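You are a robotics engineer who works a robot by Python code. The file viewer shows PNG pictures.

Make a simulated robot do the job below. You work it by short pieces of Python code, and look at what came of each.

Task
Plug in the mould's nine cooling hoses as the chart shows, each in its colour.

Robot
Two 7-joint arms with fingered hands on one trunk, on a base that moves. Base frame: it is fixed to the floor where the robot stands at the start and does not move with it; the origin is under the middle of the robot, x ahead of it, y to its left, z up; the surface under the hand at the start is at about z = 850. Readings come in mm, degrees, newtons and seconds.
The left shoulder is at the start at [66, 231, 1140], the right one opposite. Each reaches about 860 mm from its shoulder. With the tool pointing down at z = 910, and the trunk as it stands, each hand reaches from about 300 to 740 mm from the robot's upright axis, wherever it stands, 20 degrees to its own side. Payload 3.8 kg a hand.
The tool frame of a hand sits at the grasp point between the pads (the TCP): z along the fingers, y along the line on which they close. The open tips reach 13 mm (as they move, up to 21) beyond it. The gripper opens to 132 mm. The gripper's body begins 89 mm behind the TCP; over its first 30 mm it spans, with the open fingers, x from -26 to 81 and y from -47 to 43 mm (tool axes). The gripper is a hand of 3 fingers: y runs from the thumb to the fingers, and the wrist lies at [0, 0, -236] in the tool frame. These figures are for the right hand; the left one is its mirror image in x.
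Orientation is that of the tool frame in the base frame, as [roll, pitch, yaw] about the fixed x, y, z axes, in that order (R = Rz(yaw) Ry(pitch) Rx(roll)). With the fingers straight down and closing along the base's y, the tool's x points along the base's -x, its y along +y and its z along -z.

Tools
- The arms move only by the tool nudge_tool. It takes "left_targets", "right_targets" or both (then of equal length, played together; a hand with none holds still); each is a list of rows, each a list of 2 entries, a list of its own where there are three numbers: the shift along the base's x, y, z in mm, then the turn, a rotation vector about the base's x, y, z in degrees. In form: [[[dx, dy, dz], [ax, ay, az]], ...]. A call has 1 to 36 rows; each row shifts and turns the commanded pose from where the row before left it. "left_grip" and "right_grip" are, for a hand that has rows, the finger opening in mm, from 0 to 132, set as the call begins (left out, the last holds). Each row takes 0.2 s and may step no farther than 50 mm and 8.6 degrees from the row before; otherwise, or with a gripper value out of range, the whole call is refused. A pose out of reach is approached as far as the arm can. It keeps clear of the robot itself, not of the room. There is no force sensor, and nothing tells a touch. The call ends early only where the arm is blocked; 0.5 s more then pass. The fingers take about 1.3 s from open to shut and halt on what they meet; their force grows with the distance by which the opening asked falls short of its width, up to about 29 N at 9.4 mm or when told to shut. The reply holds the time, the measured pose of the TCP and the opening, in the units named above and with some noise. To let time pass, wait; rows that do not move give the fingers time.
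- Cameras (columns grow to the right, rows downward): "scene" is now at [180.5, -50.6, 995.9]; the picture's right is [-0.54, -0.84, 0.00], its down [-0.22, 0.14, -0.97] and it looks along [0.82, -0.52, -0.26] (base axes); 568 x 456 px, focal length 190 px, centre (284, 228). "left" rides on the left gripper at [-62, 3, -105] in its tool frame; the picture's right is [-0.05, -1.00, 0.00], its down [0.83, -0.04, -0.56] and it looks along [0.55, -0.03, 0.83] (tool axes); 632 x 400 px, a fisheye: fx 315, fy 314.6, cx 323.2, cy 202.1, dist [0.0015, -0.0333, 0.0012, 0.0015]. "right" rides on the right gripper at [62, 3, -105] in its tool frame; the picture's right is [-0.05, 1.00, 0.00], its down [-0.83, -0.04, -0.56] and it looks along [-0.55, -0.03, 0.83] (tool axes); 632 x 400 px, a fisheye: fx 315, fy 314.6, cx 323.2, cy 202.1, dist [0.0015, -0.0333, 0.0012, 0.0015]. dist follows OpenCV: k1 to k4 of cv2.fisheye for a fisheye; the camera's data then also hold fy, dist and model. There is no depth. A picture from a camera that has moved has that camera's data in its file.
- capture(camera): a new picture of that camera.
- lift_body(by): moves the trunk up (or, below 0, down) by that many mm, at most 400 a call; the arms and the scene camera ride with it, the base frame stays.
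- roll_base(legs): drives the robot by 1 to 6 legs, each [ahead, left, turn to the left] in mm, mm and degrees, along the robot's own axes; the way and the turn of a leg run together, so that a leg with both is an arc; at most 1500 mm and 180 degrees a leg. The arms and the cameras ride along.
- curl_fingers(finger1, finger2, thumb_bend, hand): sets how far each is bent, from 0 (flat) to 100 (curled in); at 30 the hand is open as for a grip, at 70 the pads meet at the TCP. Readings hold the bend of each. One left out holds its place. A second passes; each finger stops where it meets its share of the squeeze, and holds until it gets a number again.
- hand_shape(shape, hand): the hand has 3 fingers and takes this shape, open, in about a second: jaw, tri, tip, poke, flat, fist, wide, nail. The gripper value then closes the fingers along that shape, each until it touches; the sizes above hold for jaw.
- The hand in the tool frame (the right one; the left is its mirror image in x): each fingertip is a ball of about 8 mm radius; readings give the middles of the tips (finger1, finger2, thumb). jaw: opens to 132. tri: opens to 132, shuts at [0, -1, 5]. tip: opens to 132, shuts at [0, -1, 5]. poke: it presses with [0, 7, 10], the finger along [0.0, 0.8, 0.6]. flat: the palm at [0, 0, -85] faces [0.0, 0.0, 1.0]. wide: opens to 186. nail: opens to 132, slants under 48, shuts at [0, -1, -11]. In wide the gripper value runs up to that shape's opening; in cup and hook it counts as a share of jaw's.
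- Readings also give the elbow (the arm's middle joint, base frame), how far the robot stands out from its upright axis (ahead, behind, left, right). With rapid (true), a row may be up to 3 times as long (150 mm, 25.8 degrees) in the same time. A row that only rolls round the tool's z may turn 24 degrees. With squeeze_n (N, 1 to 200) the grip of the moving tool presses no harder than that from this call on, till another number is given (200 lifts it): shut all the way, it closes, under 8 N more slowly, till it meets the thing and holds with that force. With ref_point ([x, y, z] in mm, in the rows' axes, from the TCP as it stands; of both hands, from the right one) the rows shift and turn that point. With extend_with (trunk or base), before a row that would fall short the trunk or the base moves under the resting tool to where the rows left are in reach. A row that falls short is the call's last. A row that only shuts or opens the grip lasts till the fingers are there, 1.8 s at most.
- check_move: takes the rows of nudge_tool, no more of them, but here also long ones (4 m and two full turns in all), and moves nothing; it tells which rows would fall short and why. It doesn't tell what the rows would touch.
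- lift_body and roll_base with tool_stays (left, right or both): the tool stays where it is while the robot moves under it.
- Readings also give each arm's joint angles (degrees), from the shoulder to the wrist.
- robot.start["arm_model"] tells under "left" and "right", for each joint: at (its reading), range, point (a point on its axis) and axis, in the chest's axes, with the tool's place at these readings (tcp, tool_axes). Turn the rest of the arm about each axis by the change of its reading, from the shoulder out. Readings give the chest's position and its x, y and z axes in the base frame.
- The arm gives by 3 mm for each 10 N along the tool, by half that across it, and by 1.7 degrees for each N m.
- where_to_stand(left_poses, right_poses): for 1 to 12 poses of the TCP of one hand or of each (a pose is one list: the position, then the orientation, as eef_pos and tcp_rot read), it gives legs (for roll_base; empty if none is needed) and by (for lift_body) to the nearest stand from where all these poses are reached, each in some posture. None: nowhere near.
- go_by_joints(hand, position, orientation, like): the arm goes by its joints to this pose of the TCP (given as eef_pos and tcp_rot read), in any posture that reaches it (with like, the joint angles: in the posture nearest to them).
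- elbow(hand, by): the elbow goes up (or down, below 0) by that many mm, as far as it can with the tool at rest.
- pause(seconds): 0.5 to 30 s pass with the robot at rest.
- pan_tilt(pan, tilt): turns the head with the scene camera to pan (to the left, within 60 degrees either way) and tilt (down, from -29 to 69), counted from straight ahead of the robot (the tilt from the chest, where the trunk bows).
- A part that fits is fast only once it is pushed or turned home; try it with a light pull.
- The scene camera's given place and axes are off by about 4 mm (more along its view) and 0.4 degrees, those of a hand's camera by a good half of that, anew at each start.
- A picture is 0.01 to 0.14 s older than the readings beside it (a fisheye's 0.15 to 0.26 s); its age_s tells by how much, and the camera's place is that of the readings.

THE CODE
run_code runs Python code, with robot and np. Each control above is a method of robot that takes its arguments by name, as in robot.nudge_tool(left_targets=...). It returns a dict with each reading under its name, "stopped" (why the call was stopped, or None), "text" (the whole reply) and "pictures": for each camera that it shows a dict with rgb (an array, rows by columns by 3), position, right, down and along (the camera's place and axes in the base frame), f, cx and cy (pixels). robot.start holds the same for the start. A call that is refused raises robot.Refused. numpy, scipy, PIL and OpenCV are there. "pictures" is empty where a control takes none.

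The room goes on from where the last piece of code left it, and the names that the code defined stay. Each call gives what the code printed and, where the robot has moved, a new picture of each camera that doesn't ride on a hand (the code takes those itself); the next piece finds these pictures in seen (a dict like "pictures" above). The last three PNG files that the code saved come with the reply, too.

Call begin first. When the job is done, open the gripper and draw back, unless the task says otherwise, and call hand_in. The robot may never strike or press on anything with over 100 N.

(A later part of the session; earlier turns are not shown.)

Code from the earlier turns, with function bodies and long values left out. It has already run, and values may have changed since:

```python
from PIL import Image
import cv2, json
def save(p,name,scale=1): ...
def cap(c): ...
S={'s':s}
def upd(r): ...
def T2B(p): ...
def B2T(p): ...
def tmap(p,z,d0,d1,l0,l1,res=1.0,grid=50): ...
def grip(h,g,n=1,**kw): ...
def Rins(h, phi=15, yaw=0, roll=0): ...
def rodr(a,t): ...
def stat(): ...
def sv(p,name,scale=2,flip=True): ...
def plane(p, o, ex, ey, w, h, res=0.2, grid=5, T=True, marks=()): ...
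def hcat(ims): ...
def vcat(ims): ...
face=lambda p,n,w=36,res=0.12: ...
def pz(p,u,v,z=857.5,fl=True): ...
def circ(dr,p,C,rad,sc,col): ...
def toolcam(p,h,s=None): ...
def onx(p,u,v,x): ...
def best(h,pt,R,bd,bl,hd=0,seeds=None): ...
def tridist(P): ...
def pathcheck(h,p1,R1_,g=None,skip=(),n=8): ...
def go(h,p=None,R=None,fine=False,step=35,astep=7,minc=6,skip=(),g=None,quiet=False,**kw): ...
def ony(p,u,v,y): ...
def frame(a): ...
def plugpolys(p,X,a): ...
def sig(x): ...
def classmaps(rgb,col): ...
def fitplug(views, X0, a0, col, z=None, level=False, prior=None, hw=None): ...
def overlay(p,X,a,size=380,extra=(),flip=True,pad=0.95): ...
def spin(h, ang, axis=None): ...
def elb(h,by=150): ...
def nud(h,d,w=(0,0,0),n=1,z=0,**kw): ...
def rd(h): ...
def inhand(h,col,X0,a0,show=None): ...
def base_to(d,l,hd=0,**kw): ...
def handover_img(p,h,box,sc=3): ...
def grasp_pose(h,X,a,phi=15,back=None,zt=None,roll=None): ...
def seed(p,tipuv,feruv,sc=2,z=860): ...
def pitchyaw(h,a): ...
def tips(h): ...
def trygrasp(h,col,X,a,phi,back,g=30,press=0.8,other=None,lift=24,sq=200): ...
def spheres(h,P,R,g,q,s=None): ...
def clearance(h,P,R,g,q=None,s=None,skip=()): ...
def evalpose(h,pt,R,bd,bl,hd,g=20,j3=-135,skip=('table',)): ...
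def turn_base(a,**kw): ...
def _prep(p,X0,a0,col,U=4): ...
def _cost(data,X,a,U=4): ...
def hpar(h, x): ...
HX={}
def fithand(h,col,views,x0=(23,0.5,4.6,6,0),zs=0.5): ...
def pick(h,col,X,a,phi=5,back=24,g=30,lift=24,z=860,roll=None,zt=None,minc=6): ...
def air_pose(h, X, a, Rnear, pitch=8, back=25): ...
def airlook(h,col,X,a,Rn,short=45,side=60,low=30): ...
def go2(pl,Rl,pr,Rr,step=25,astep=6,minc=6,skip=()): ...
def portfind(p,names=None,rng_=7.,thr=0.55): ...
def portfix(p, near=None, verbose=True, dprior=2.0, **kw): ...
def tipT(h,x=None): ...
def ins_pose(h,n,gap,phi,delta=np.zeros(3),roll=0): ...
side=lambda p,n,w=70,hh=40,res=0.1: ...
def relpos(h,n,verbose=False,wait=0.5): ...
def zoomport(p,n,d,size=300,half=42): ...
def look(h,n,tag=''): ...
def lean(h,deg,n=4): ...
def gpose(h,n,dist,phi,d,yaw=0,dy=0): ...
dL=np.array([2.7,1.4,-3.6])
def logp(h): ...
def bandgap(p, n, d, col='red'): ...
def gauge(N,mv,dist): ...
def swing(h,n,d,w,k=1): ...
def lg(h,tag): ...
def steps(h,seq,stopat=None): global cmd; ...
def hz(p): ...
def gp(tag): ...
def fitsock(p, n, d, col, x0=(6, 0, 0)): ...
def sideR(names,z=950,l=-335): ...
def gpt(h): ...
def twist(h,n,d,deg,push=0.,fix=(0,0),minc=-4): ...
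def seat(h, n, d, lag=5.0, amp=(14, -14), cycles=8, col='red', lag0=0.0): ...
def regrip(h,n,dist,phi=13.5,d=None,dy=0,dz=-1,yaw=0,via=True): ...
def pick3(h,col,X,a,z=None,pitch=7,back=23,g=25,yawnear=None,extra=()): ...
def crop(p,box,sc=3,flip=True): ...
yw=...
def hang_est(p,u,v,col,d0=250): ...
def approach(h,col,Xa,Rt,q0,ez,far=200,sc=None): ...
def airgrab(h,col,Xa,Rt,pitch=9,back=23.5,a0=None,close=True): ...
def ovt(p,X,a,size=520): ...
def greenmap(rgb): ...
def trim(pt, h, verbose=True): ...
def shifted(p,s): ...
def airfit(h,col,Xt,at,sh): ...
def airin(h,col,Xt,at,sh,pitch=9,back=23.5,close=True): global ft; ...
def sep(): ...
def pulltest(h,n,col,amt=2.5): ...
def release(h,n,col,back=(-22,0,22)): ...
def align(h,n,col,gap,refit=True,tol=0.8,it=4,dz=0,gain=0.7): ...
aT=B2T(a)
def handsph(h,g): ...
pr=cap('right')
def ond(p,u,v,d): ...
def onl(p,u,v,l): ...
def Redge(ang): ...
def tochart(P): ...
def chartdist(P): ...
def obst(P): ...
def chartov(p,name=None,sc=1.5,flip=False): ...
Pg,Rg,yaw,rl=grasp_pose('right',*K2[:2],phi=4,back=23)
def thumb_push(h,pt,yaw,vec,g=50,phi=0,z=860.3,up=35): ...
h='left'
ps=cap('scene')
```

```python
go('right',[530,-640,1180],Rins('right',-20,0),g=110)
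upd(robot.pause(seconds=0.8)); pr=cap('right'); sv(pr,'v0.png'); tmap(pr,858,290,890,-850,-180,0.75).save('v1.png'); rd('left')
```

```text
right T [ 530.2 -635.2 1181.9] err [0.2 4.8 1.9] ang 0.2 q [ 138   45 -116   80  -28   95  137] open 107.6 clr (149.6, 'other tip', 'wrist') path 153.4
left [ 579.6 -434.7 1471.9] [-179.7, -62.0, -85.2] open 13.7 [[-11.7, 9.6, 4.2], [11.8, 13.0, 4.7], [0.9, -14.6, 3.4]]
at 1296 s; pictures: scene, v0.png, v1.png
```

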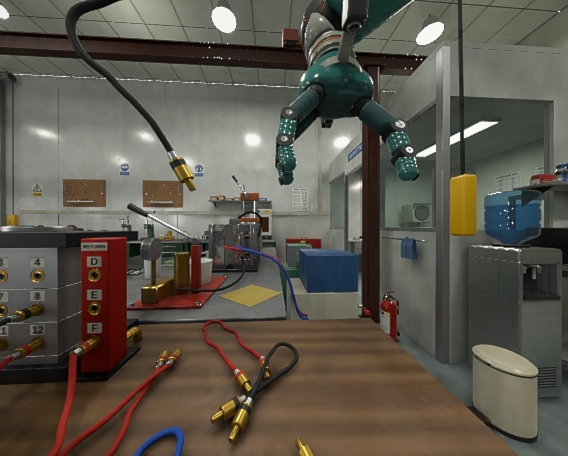

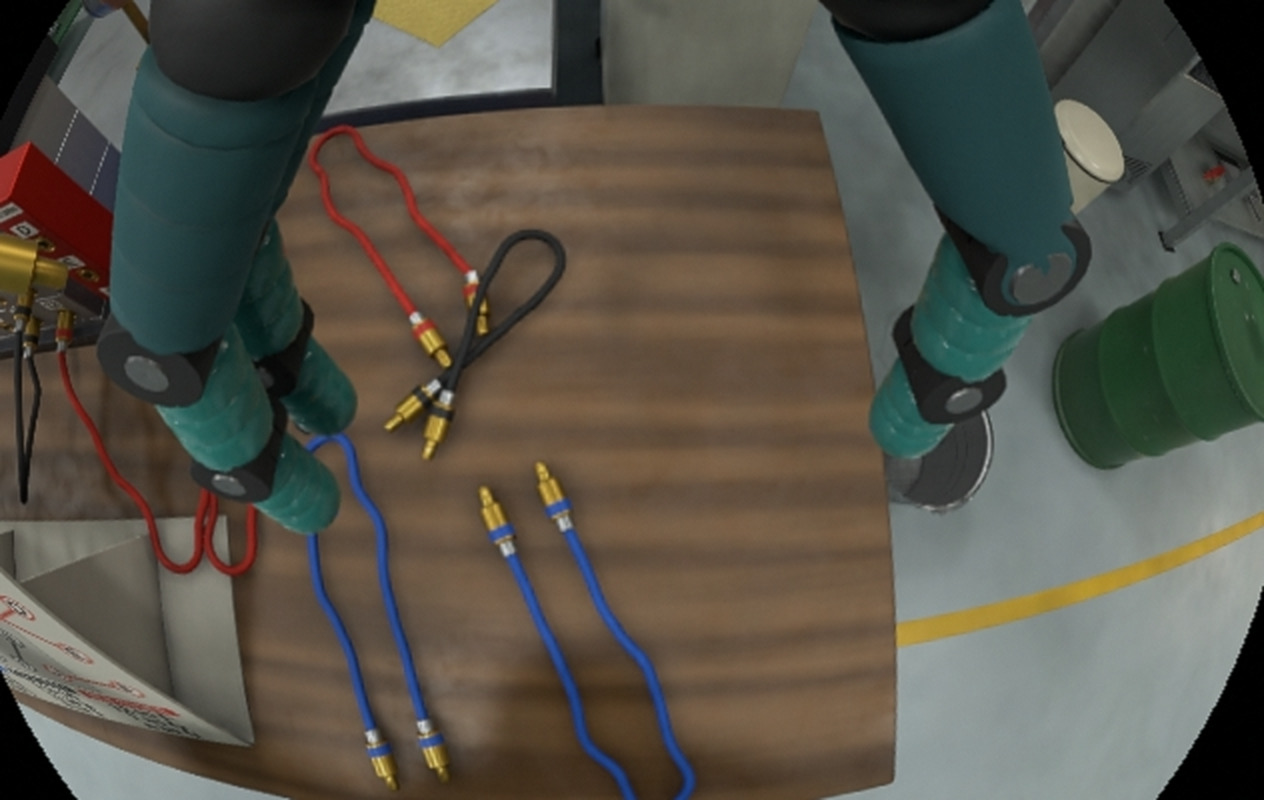

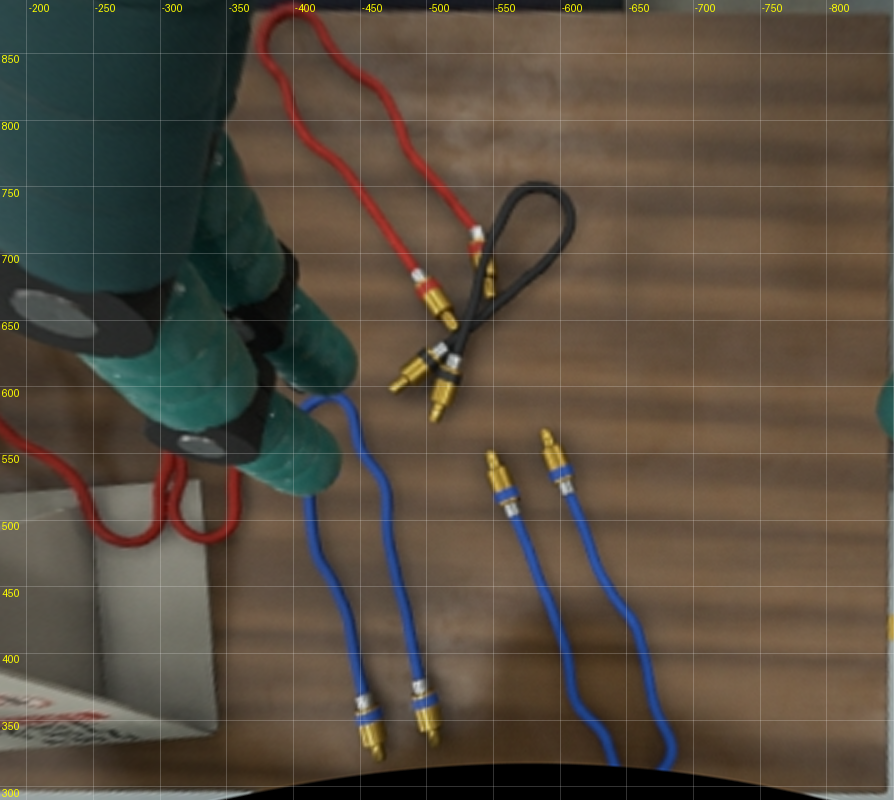

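```python
go('right',[450,-930,1250],Rins('right',0,0),g=30,quiet=True)
go('left',[600,-690,1330],Rins('left',30,-40),step=25)
elb('left')
go('left',[620,-720,1160],Rins('left',10,-15),step=20)
upd(robot.pause(seconds=1)); ps=cap('scene'); save(ps,'v0.png',1.5)
```

```text
left T [ 597.  -689.2 1330.7] err [-3.   0.8  0.7] ang 0.5 q [ 155   26 -111   61  -33   67  106] open 13.7 clr (190.7, 'other px', 'mj') path 190.9
left elbow [ 317.6 -393.5 1478.7] q [ 158   24 -118   61  -25   66  102] None
left T [ 622.5 -719.5 1160.8] err [2.5 0.5 0.8] ang 0.4 q [ 142    0 -124   36  -23   81  124] open 13.7 clr (170.5, 'other mj', 'palm') path 167.0
at 1306 s; pictures: scene, v0.png
```

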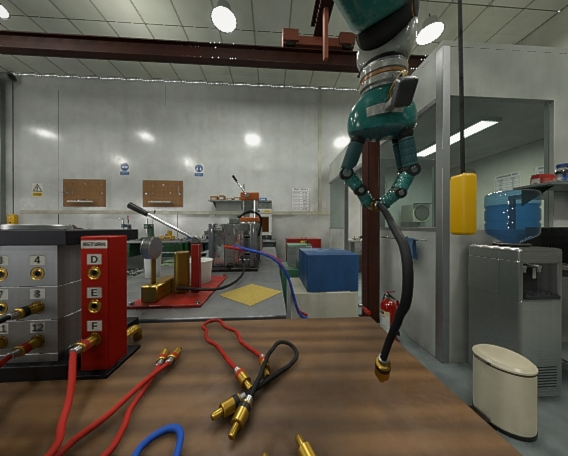

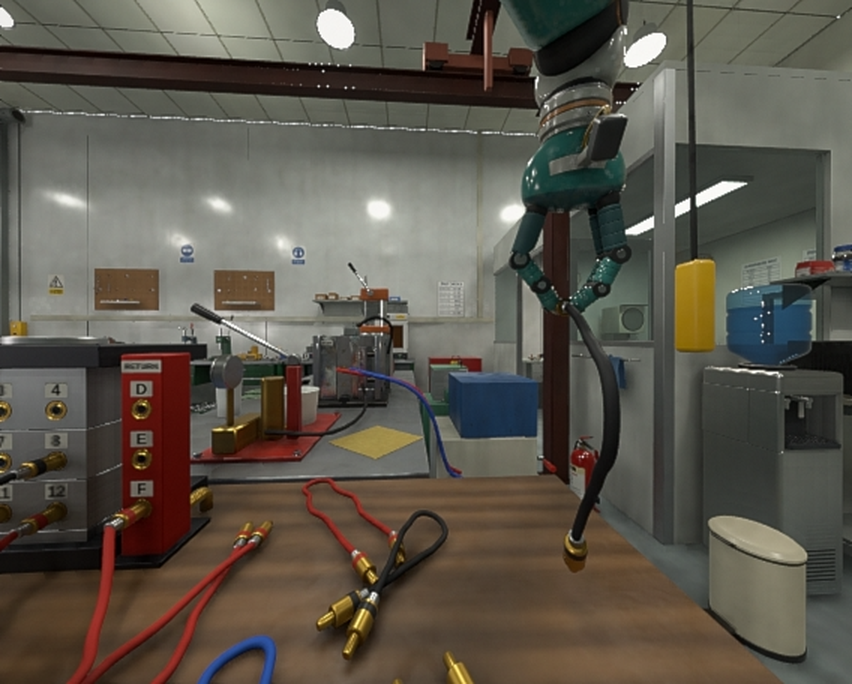

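```python
go('left',[615,-725,1060],Rins('left',8,-15),step=15)
ims=[Image.fromarray(cap('scene')['rgb'])]
go('left',[620,-755,960],Rins('left',6,-15),step=15)
upd(robot.pause(seconds=0.6)); ims.append(Image.fromarray(cap('scene')['rgb'])); hcat(ims).save('v0.png'); sv(cap('left'),'v1.png',1.5)
```

```text
left T [ 614.7 -727.  1059.7] err [-0.3 -2.  -0.3] ang 0.1 q [ 137   -2 -125   46  -25   69  128] open 13.7 clr (150.4, 'other mj', 'wrist') path 152.0
left T [ 619.6 -755.   960.4] err [-0.4  0.   0.4] ang 0.4 q [ 120  -13 -122   27  -36   72  128] open 13.7 clr (94.2, 'table', 'tip') path 93.8
at 1314 s; pictures: scene, v0.png, v1.png
```

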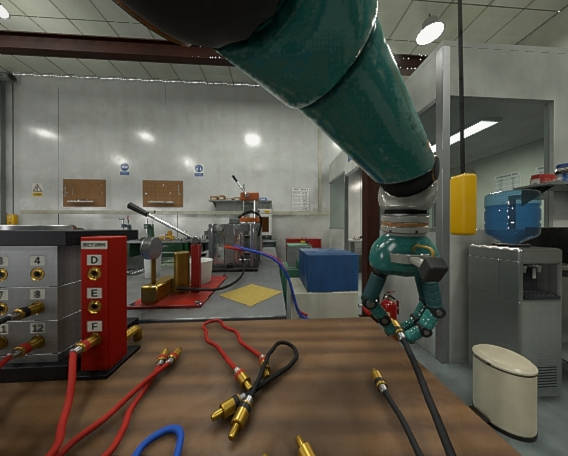

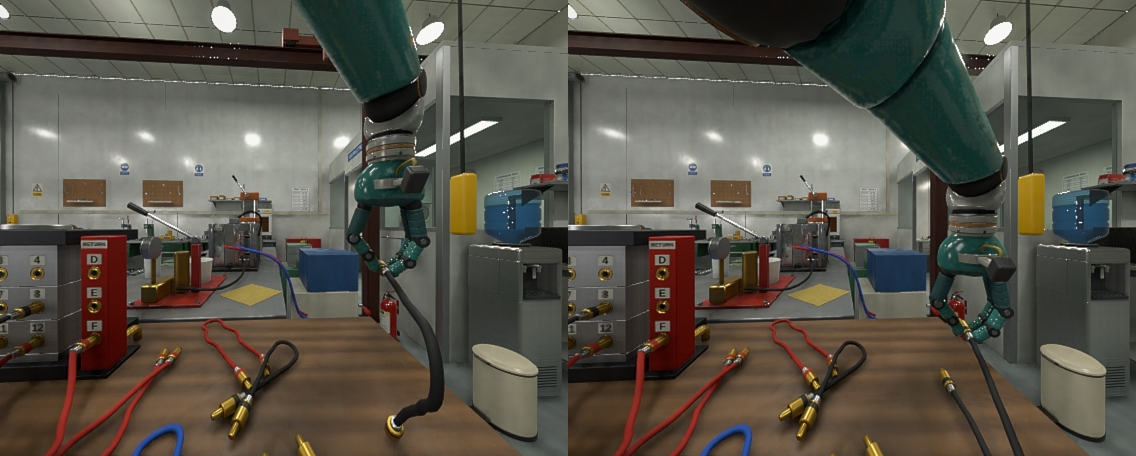

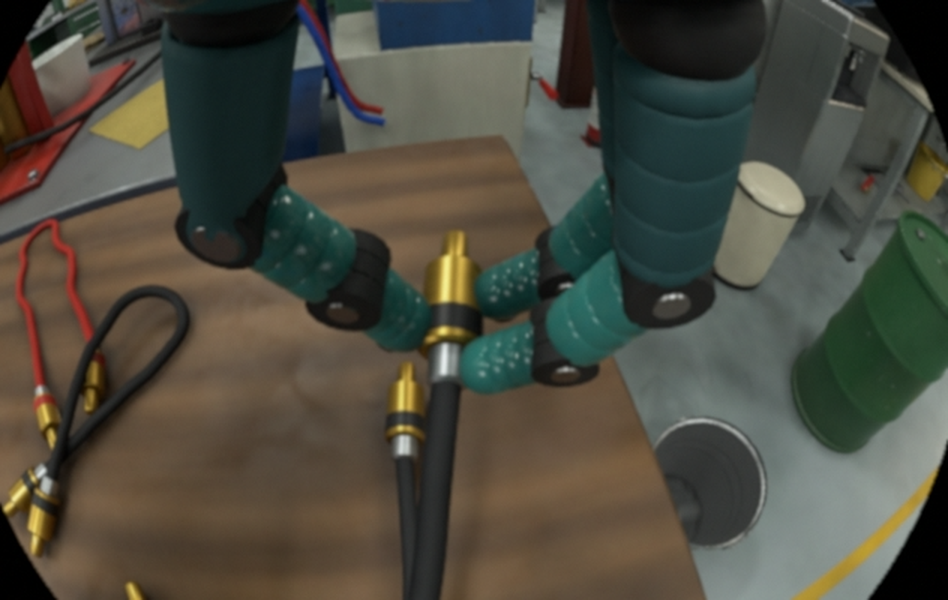

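```python
p=cap('left'); Xl,al,f=fitplug([p],*seed(p,(408,365),(404,447),1.5),'black',level=True,z=860); print(B2T(Xl),B2T(al)*100)
go('right',[400,-900,1280],quiet=True)
turn_base(-14,tool_stays='left')
aT=B2T(al); yw=np.degrees(np.arctan2(aT[1],aT[0])); Xd=B2T(Xl)+50*np.array([aT[1],-aT[0],0])-8*aT
Pg,Rg,_,_=grasp_pose('left',T2B(Xd),al,phi=6,back=22); print(Pg,yw)
go('left',Pg+[0,0,40],Rg,step=15); go('left',Pg+[0,0,2],Rg,step=10,skip=('table',),fine=True)
grip('left',32,n=4); nud('left',[0,0,60],n=5,z=2); sv(cap('left'),'v0.png',1.5)
```

```text
[ 660.1 -736.6  860. ] [ 98.4 -17.8   0. ]
Traceback (most recent call last):
  File "code184", line 2, in <module>
    go('right',[400,-900,1280],quiet=True)
    ~~^^^^^^^^^^^^^^^^^^^^^^^^^^^^^^^^^^^^
  File "code26", line 54, in go
    if 'would fall short' in t: raise RuntimeError(t)
                                ^^^^^^^^^^^^^^^^^^^^^
RuntimeError: right hand would fall short: row 2 (row 2: joint 1, 6 at its end (1 is at the shoulder); short by 12.0 mm and 0.0 degrees; another posture of the arm reaches the last pose; with extend_with the robot looks for a place from which the rows are in reach)
right fingertips at the last pose, as now bent (base frame): [[56.0, -959.0, 1273.0], [79.0, -968.0, 1273.0], [51.0, -1008.0, 1274.0]]
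at 1314 s; pictures: scene
```

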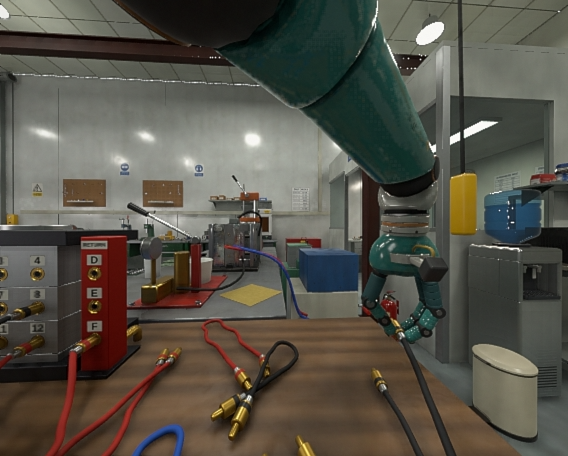

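```python
turn_base(-14,tool_stays='left')
aT=B2T(al); yw=np.degrees(np.arctan2(aT[1],aT[0])); Xd=B2T(Xl)+48*np.array([aT[1],-aT[0],0])-8*aT
Pg,Rg,_,_=grasp_pose('left',T2B(Xd),al,phi=6,back=22); print(Pg,yw)
go('left',Pg+[0,0,40],Rg,step=15); go('left',Pg+[0,0,2],Rg,step=10,skip=('table',),fine=True)
grip('left',32,n=4); nud('left',[0,0,60],n=5,z=2); sv(cap('left'),'v0.png',1.5)
```

```text
base [ 133.6 -552.3  -12.1] None
[ 622.1 -778.6  865. ] -10.25590145026045
left T [ 621.2 -779.2  905.5] err [-0.9 -0.5  0.5] ang 0.3 q [ 118    2 -127   51  -36   53  143] open 13.7 clr (40.3, 'table', 'tip') path 39.8
left T [ 622.1 -779.   868.2] err [ 0.  -0.4  1.2] ang 0.3 q [ 114    0 -129   49  -38   50  144] open 13.9 clr (32.8, 'table', 'md') path 31.7
at 1326 s; pictures: scene, v0.png
```

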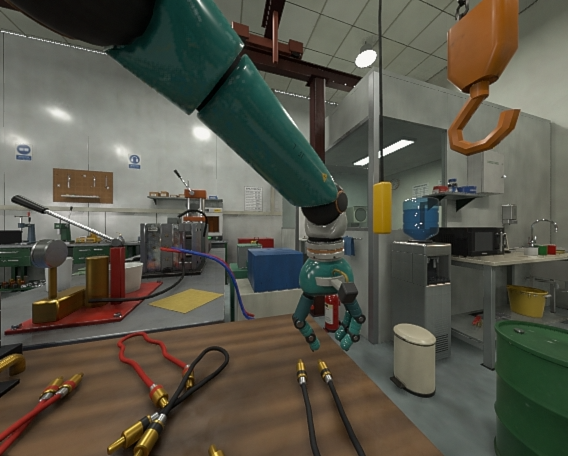

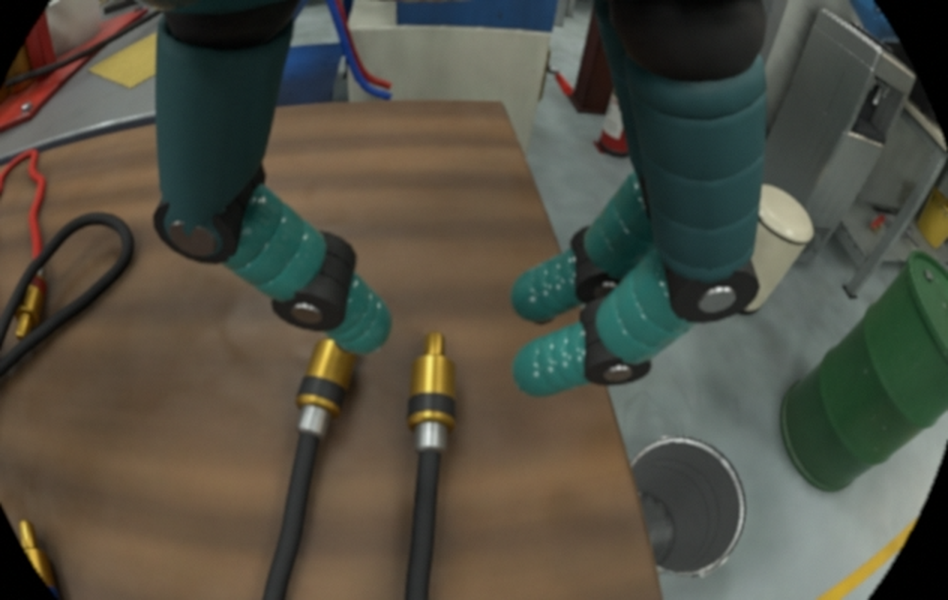

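```python
go('left',[560,-600,1150],Rins('left',5,-15),quiet=True); go('left',[560,-430,1280],Rins('left',5,-12),quiet=True)
turn_base(12.1); go('right',[560,-830,1280],Rins('right',5,10),quiet=True)
base_to(134,55); stat()
go('left',[520,240,1200],Rins('left',0,0),quiet=True); spin('left',-165); elb('left')
go('left',[440,255,1020],Rins('left',0,-165),g=60)
upd(robot.pause(seconds=0.6)); pl=cap('left'); sv(pl,'v0.png'); chartov(cap('scene')).save('v1.png')
```

```text
base [ 137.6 -550.5   -0.1] None
base [125.8  49.4   0.7] None
t 1338.6 base [125.8  49.4   0.7] chest [ 108.6   50.3 1184.4]
  left [ 516.   266.2 1279.7] q [151.3, 70.0, -112.8, 94.3, -46.9, 95.0, 135.8] elbow [ 278.1  457.9 1451.9] open 31.5 clear 382
  right [ 554.4 -223.8 1287.5] q [143.1, 75.3, -106.0, 86.1, -54.1, 100.9, 116.6] elbow [ 296.5 -385.6 1422.4] open 30.0 clear 334
left q [124  70 -85 102 -58  97 -17]
left elbow [ 264.4  384.7 1498.2] q [ 164   54 -146  101  -29   72  -43] None
left T [ 440.7  257.7 1020.3] err [0.7 2.7 0.3] ang 0.3 q [ 137   73 -127  133  -68   59   -8] open 60.2 clr (104.4, 'chart', 'mj') path 95.7
at 1350 s; pictures: scene, v0.png, v1.png
```

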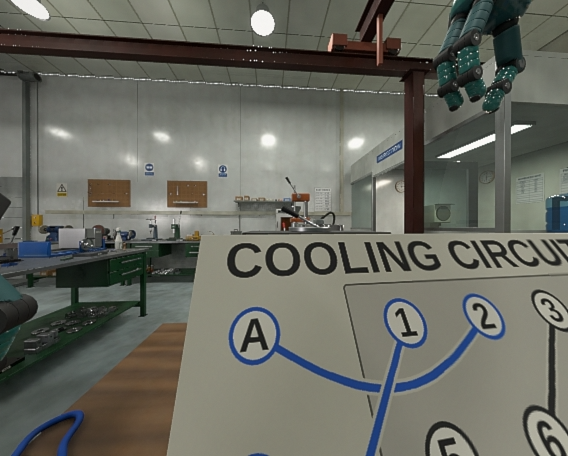

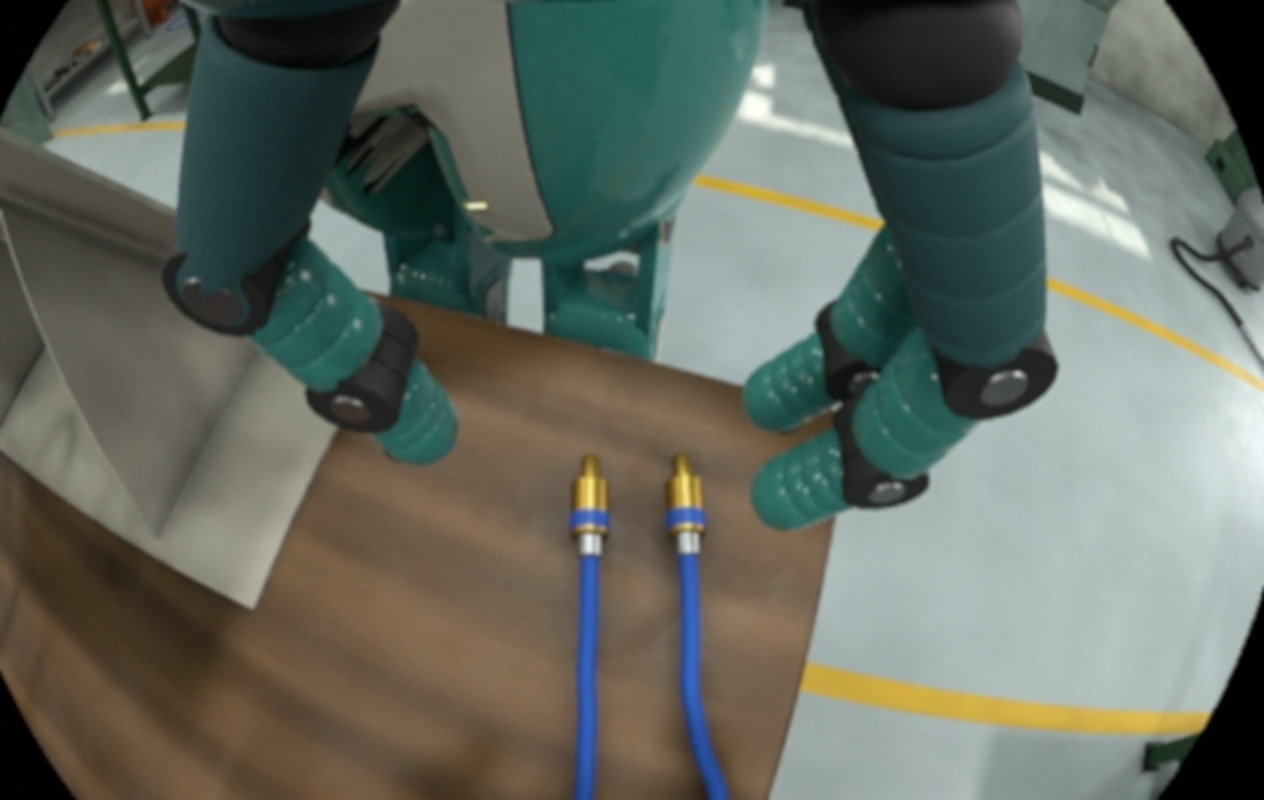

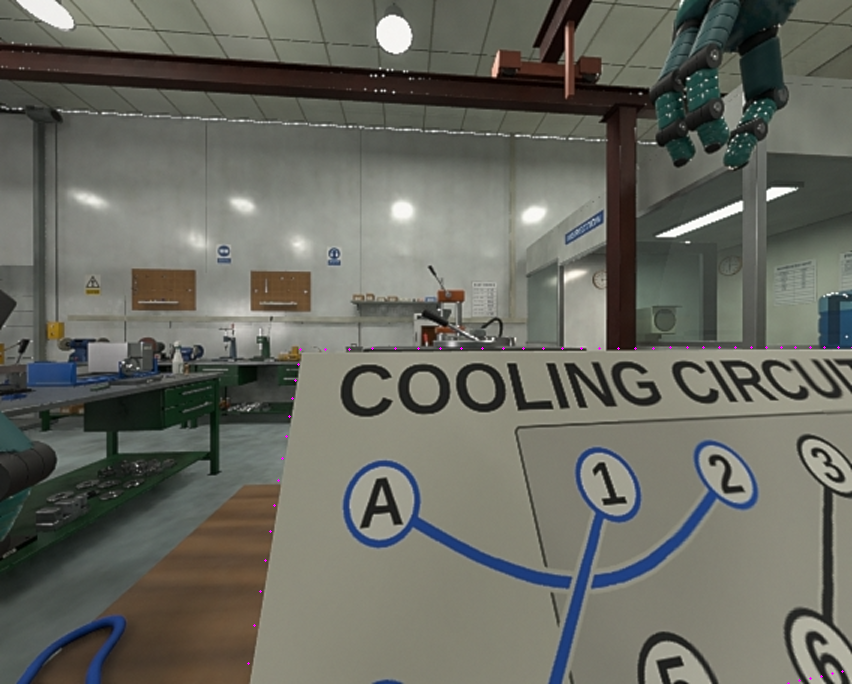

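```python
h='left'
X,a,f=fitplug([pl],*seed(pl,(681,455),(688,543)),'blue',level=True,z=860); print(B2T(X),B2T(a)*100,f)
X,a=pick('left','blue',X,a,phi=7,back=22,g=27)
```

```text
[366.5 267.4 860. ] [-93.9 -34.4   0. ] -5.547296230424651
plug [367.6 267.5 860. ] [-94.3 -33.3   0. ] -12.3
aim [388.3 275.  865.1] -160.6 -5.0
left T [386.7 273.7 869.2] err [-1.6 -1.3  0.1] ang 0.3 q [ 110   64 -126  135  -91   52   11] open 27.4 clr (33.2, 'table', 'md') path 33.3
tips z [861.5 863.6 861.6]
left [390.  269.5 865.1] [175.1, -7.0, 179.2] open 14.5 [[-11.3, 12.8, 3.5], [12.7, 12.5, 5.1], [0.8, -13.7, 2.9]]
left [388.9 274.2 886.3] [174.8, -6.9, 179.3] open 14.1 [[-12.0, 12.3, 5.1], [12.7, 12.5, 5.1], [0.2, -14.1, 2.7]]
left in hand: back 19.1 y -1.1 z 5.1 pitch 9.6 yaw -5.4 f -11.9
at 1367 s; pictures: scene, v0.png
```

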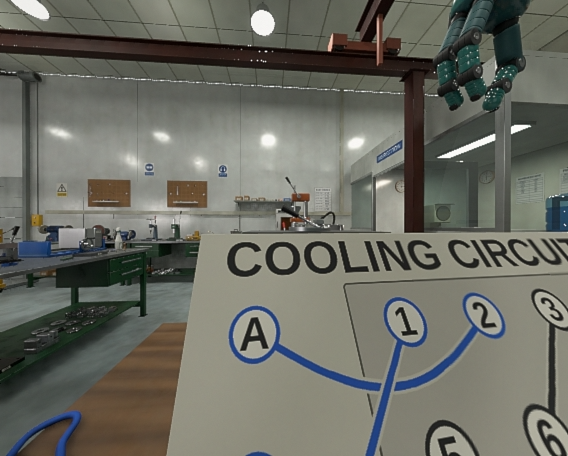

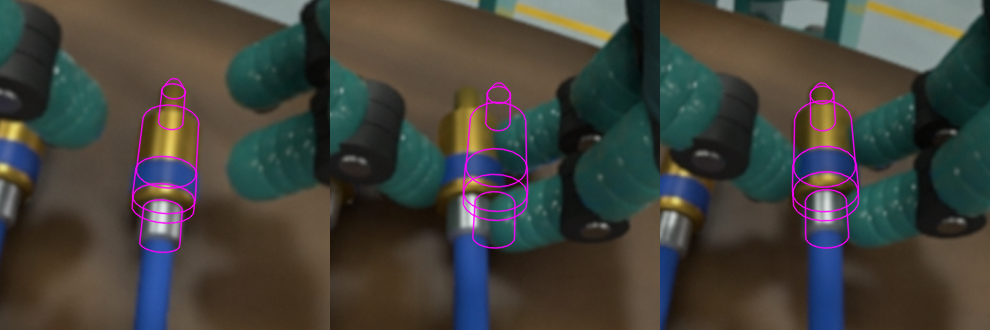

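```python
go(h,[450,255,1080],step=25,quiet=True); go(h,[540,235,1270],step=25,quiet=True)
upd(robot.pause(seconds=0.5)); ims=[Image.fromarray(cap('scene')['rgb'])]
go(h,[570,230,1345],Rins(h,25,-100),step=20)
upd(robot.pause(seconds=0.5)); ims.append(Image.fromarray(cap('scene')['rgb'])); hcat(ims).save('v0.png'); rd(h)
```

```text
left T [ 569.   234.3 1343.4] err [-1.   4.3 -1.6] ang 0.8 q [ 141   62 -110   62  -25  102   21] open 13.0 clr (266.1, 'chart', 'tip') path 210.2
left [ 569.   234.1 1343.3] [-179.7, -25.7, -121.0] open 13.0 [[-11.6, 12.0, 4.2], [12.7, 12.5, 5.1], [-0.4, -14.4, 2.5]]
at 1376 s; pictures: scene, v0.png
```

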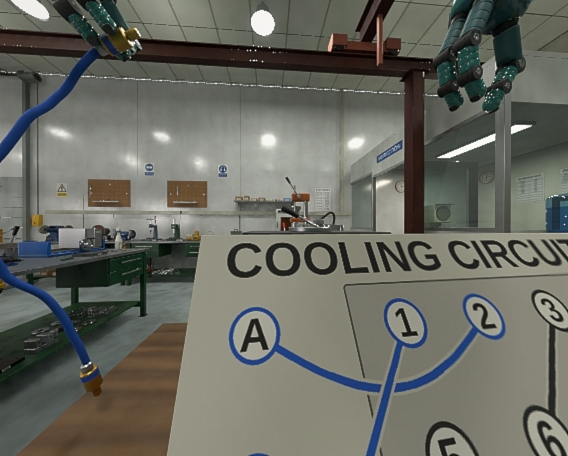

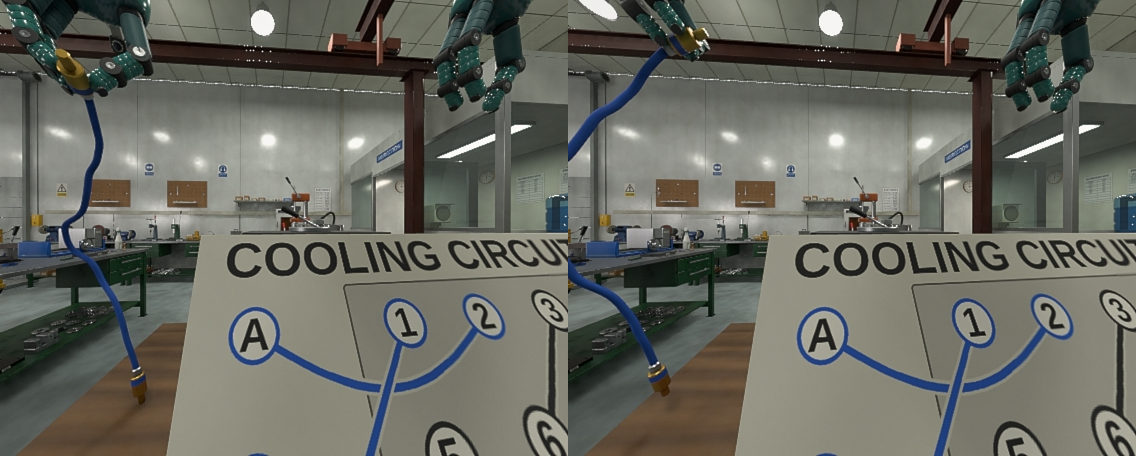

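```python
go(h,[590,235,1310],Rins(h,18,-10),step=20); elb(h)
go(h,[620,235,1150],Rins(h,12,-5),step=18)
upd(robot.pause(seconds=0.5)); ims=[Image.fromarray(cap('scene')['rgb'])]
go(h,[630,215,1020],Rins(h,10,0),step=18)
upd(robot.pause(seconds=0.5)); ims.append(Image.fromarray(cap('scene')['rgb'])); hcat(ims).save('v0.png'); rd(h); sv(cap(h),'v1.png',1.5)
```

```text
left T [ 590.5  233.2 1311.6] err [ 0.5 -1.8  1.6] ang 1.0 q [ 154   64 -117   86  -50   83  122] open 12.9 clr (233.4, 'blue', 'tip') path 232.4
left elbow [ 245.8  369.7 1511.9] q [ 168   52 -146   85  -29   71  108] None
left T [ 621.3  235.2 1151. ] err [1.3 0.2 1. ] ang 0.4 q [ 145   59 -127   96  -51   65  128] open 0.0 clr (100.9, 'blue', 'tip') path 101.1
left T [ 632.2  214.  1019.2] err [ 2.2 -1.  -0.8] ang 0.1 q [ 129   51 -127   97  -60   52  142] open 0.0 clr (56.2, 'blue', 'mj') path 58.5
left [ 632.4  213.9 1019.2] [-179.9, -10.1, -20.6] open 0.0 [[-11.9, 0.2, 3.0], [11.5, 0.2, 3.2], [-0.3, -0.6, 1.4]]
at 1388 s; pictures: scene, v0.png, v1.png
```

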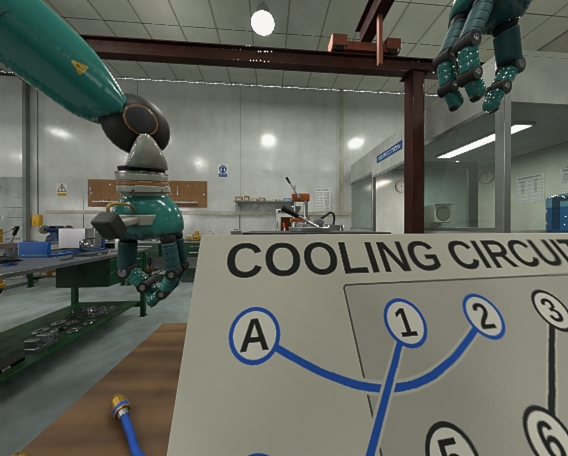

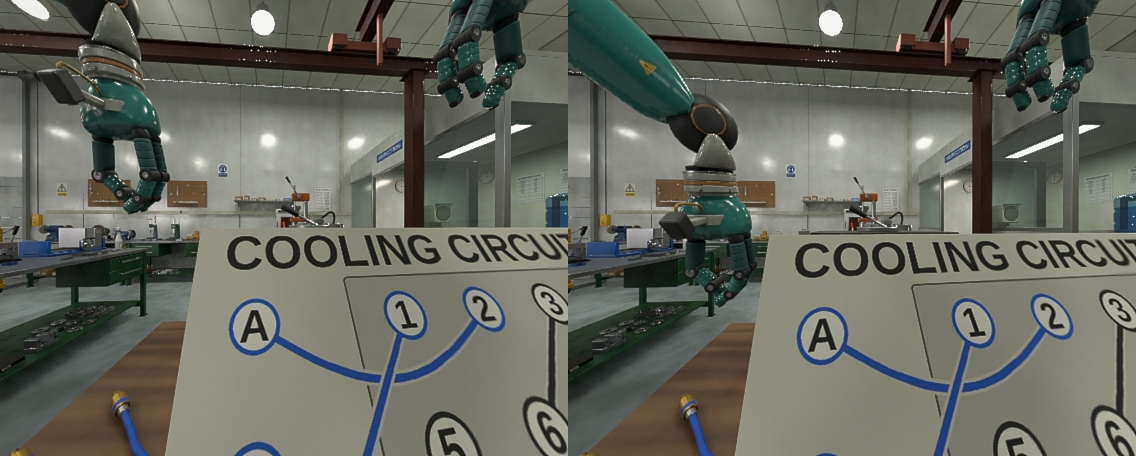

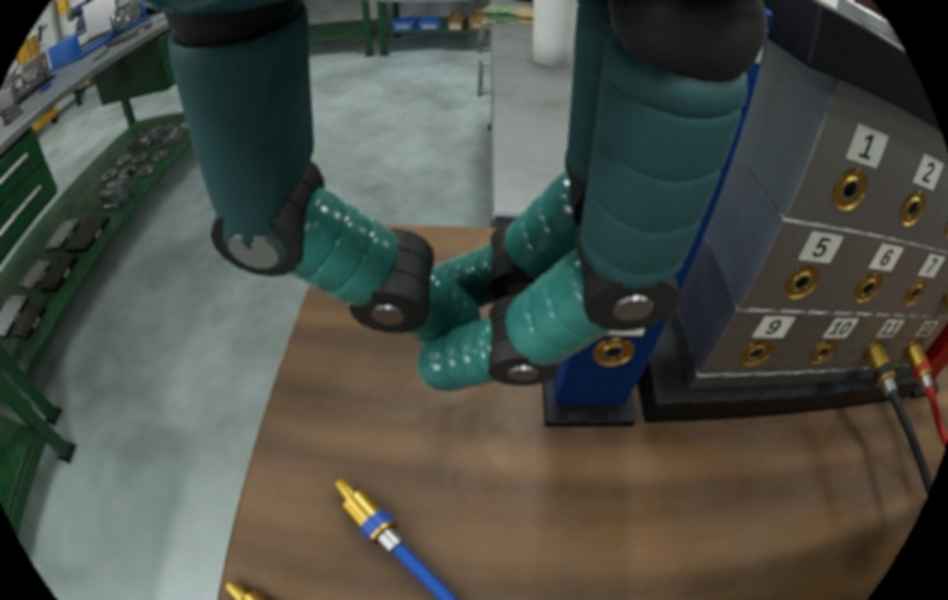

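```python
go(h,[560,230,1100],Rins(h,-25,0),g=100)
upd(robot.pause(seconds=0.6)); pl=cap('left'); sv(pl,'v0.png'); tmap(pl,858,290,890,0,380,0.7).save('v1.png')
```

```text
left T [ 558.   231.2 1101.1] err [-2.   1.2  1.1] ang 0.3 q [ 125   48 -120   75  -34   95  124] open 96.2 clr (105.7, 'chart', 'dj') path 57.8
at 1391 s; pictures: scene, v0.png, v1.png
```

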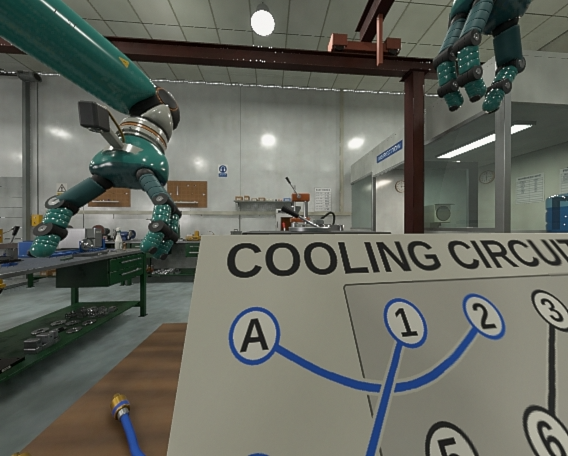

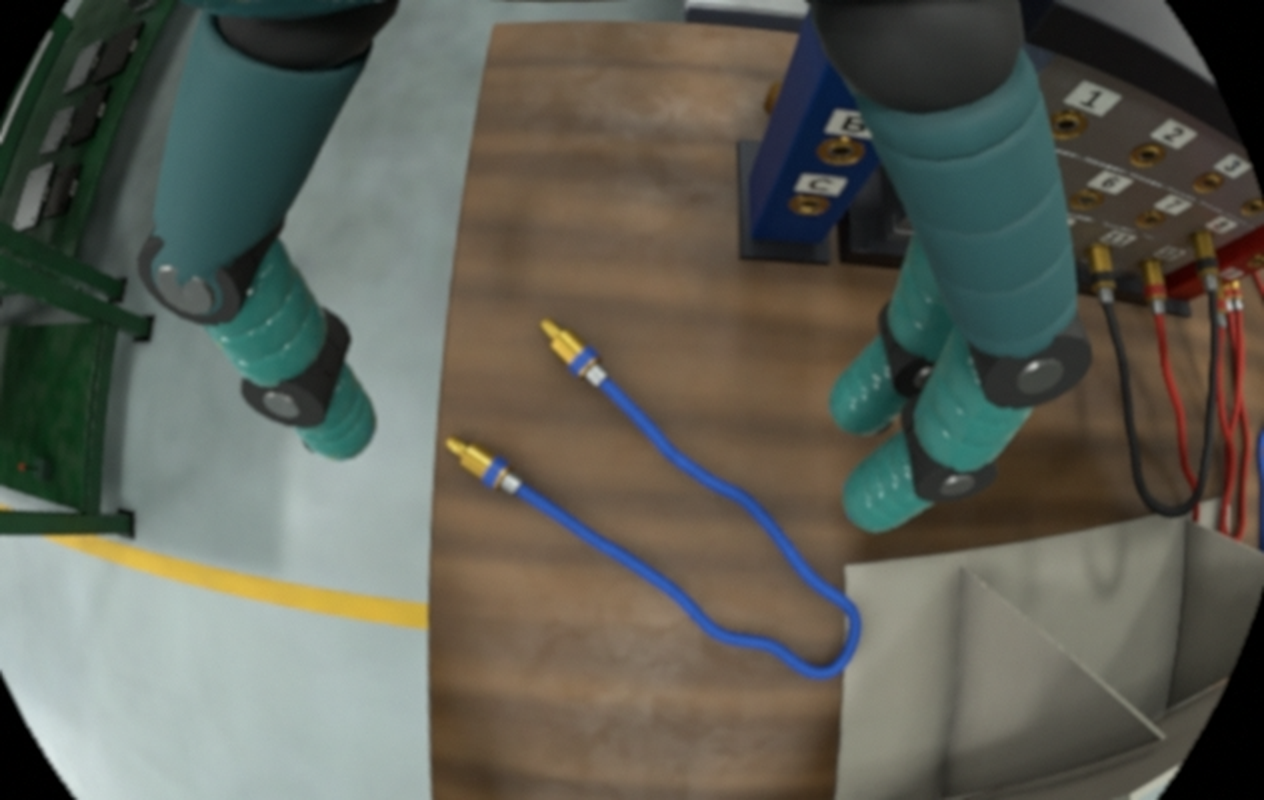

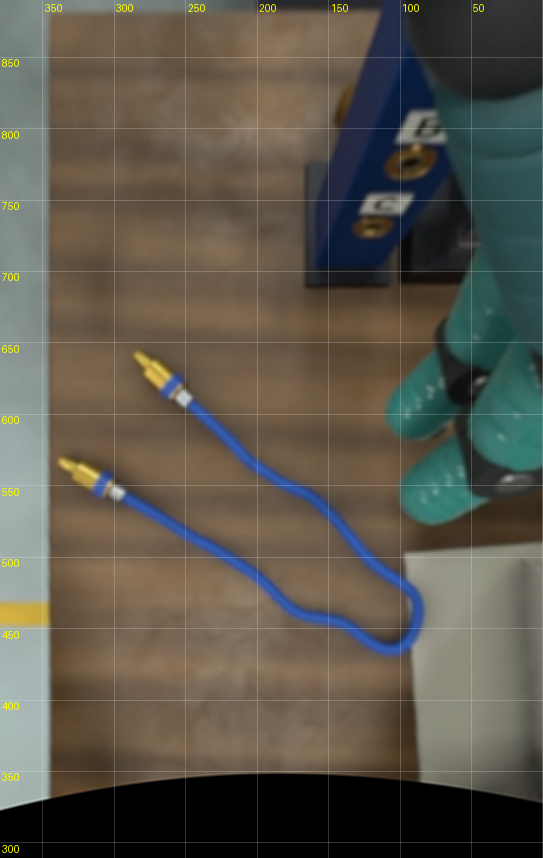

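```python
X,a,f=fitplug([pl],*seed(pl,(545,322),(596,375)),'blue',level=True,z=860); print(B2T(X),B2T(a)*100,f)
go(h,[600,240,1080],Rins(h,3,10),g=28,quiet=True)
turn_base(15,tool_stays='left'); elb(h)
Pg,Rg,yaw,rl=grasp_pose(h,X,a,phi=3,back=23); print(Pg,yaw)
go(h,Pg+[0,0,80],Rg)
X,a=pick('left','blue',X,a,phi=3,back=23,g=28)
```

```text
[633.5 274.8 860. ] [67.9 73.5  0. ] -6.288809053251686
base [123.7  51.   15.5] None
left elbow [ 322.3  314.1 1430.6] q [ 142   28 -139   78  -23   60  120] None
[618.  257.8 864.7] 47.270016578588844
left T [619.8 258.4 943. ] err [ 1.8  0.6 -1.7] ang 0.5 q [ 127   25 -140   79  -32   44  160] open 28.9 clr (75.4, 'blue', 'mj') path 73.8
plug [631.6 275.3 860. ] [68.4 73.   0. ] -14.0
aim [616.1 258.4 864.7] 46.9 -3.5
left T [615.8 258.5 868.6] err [-0.2  0.1 -0.1] ang 0.4 q [ 119   21 -142   76  -33   38  161] open 28.9 clr (34.3, 'table', 'md') path 34.1
tips z [861.2 862.4 859.9]
left [614.7 258.9 865.3] [176.8, -3.1, 26.6] open 13.3 [[-11.5, 10.7, 5.2], [12.8, 13.7, 4.1], [0.2, -13.5, 3.0]]
left [615.4 260.7 890.2] [176.8, -3.1, 26.6] open 13.3 [[-11.5, 10.7, 5.2], [12.8, 13.7, 4.1], [0.2, -13.5, 3.0]]
left in hand: back 21.5 y -4.1 z 5.2 pitch 5.5 yaw -2.2 f -13.3
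at 1411 s; pictures: scene, v0.png
```

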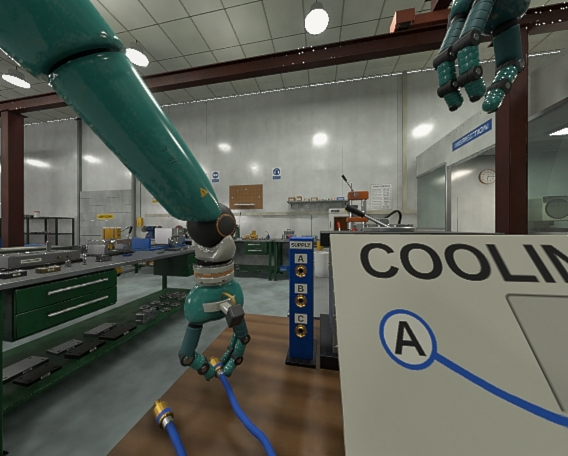

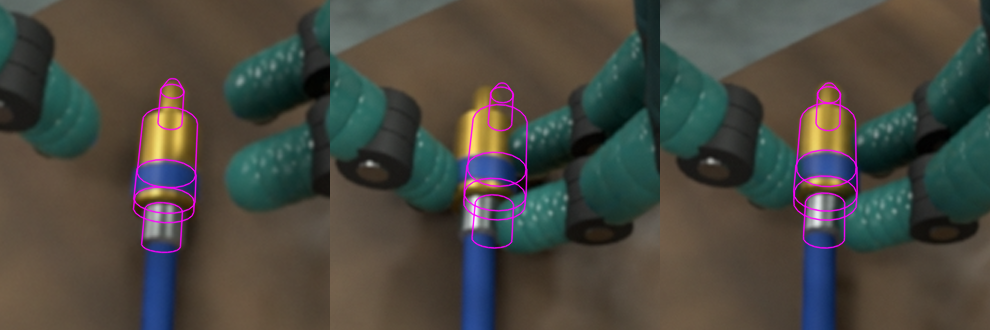

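```python
def shift(p1,p2,box):
    x0,y0,x1,y1=box; U=4
    A=cv2.resize(p1['rgb'][::-1,::-1][y0:y1,x0:x1],None,fx=U,fy=U,interpolation=cv2.INTER_CUBIC)
    B_=cv2.resize(p2['rgb'][::-1,::-1][y0-10:y1+10,x0-10:x1+10],None,fx=U,fy=U,interpolation=cv2.INTER_CUBIC)
    m=cv2.matchTemplate(B_,A,cv2.TM_CCOEFF_NORMED); _,s_,_,loc=cv2.minMaxLoc(m); return (loc[0]/U-10,loc[1]/U-10)
ps_=[cap(h)]
for sq in [200,200,14,14]:
    grip(h,0,n=1,squeeze_n=sq); upd(robot.pause(seconds=15)); ps_.append(cap(h))
    print(sq,S['s'][h+'_opening'],S['s'][h+'_fingertips'],'tip',shift(ps_[0],ps_[-1],(292,140,322,175)),'band',shift(ps_[0],ps_[-1],(292,185,318,225)),'ferrule',shift(ps_[0],ps_[-1],(292,218,314,250)))
hcat([crop(q_,(266,130,346,270),3) for q_ in ps_]).save('v0.png')
```

```text
200 13.2 [[-11.5, 10.7, 5.2], [12.8, 13.7, 4.1], [0.2, -13.5, 3.0]] tip (0.25, 0.0) band (0.25, 0.5) ferrule (0.25, 0.5)
200 13.2 [[-11.5, 10.7, 5.2], [12.8, 13.7, 4.1], [0.2, -13.5, 3.0]] tip (0.25, 0.0) band (0.25, 0.5) ferrule (0.25, 0.5)
14 12.6 [[-11.5, 10.7, 5.2], [12.8, 13.7, 4.1], [-0.5, -14.6, 3.7]] tip (-0.25, 1.0) band (-0.25, 1.0) ferrule (-0.25, 1.0)
14 12.6 [[-11.5, 10.7, 5.2], [12.8, 13.7, 4.1], [-0.5, -14.6, 3.7]] tip (-0.25, 1.0) band (-0.25, 1.0) ferrule (-0.25, 1.0)
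at 1472 s; pictures: scene, v0.png
```

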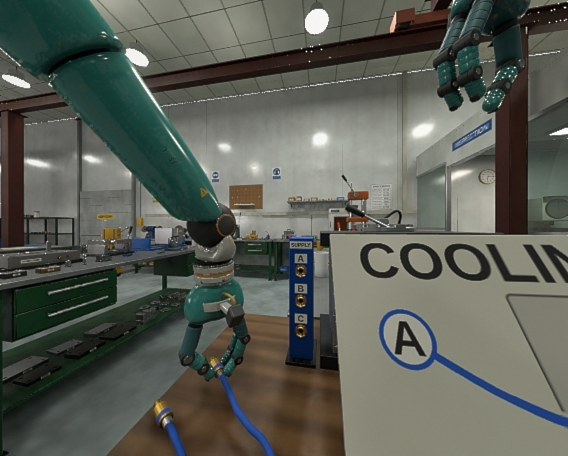

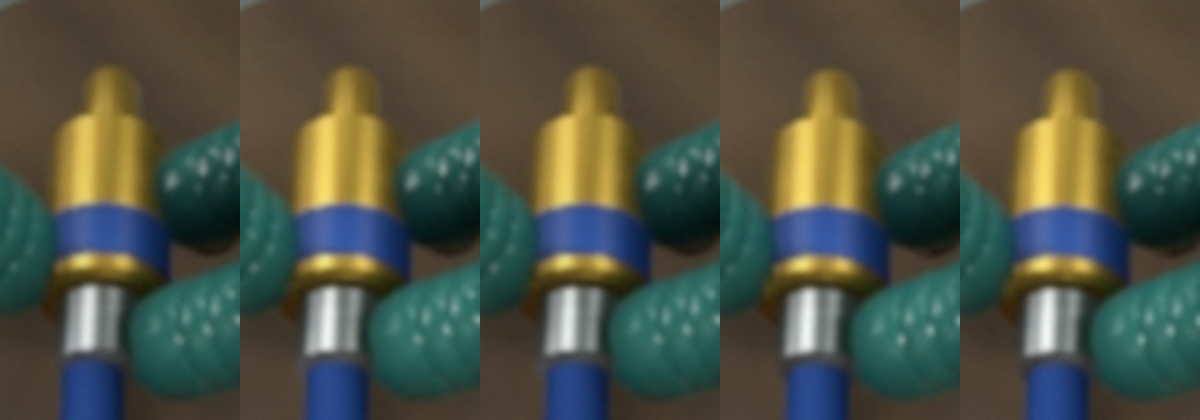

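```python
def held(h,col,tag='',show=True):
    upd(robot.pause(seconds=0.5))
    if S['s'][h+'_opening']<7: raise RuntimeError('plug lost from '+h)
    v=toolcam(cap(h),h); x0=HX[h].copy(); Xh,ah=fithand(h,col,[v],x0=HX[h]); print('  open',S['s'][h+'_opening'],S['s'][h+'_fingertips'])
    if show: ims.append(overlay(v,Xh,ah,300,pad=0.8))
    return HX[h]-x0
n='C'; ims=[]; grip(h,0,n=1,squeeze_n=24)
go(h,[640,200,935],Rins(h,6,20),step=15,quiet=True); held(h,'blue')
P,R=ins_pose(h,n,19,7.5,dL); go(h,P+[-4,10,4],R,step=12,quiet=True)
go(h,P,R,step=10,fine=True)
p,d=align(h,n,'blue',17,refit=False); ims.append(zoomport(p,n,d,300))
hcat(ims).save('v0.png'); sv(p,'v1.png',1.5)
```

```text
left in hand: back 23.2 y -1.7 z 4.8 pitch 5.9 yaw -2.8 f -12.9
  open 12.6 [[-11.5, 10.7, 5.2], [12.8, 13.7, 4.1], [-0.1, -14.0, 3.2]]
left T [648.1 132.1 916.3] err [ 1.3 -0.7  0.2] ang 0.6 q [ 121   11 -128   66  -42   48  127] open 12.6 clr (28.1, 'blue', 'box') path 28.8
 gap 17 err [-0.5 -1.7 -1.5] axis [99.9  0.7  3.1] d [ 2.2  3.  -2.1] 3
 gap 17 err [-2.8 -0.   0.9] axis [99.9  0.7  3.1] d [ 2.8  2.4 -2.7] 4
 gap 17 err [ 0.2 -0.2  0.5] axis [100.    0.5   3.1] d [ 3.5  3.4 -3.2] 2
at 1484 s; pictures: scene, v0.png, v1.png
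```

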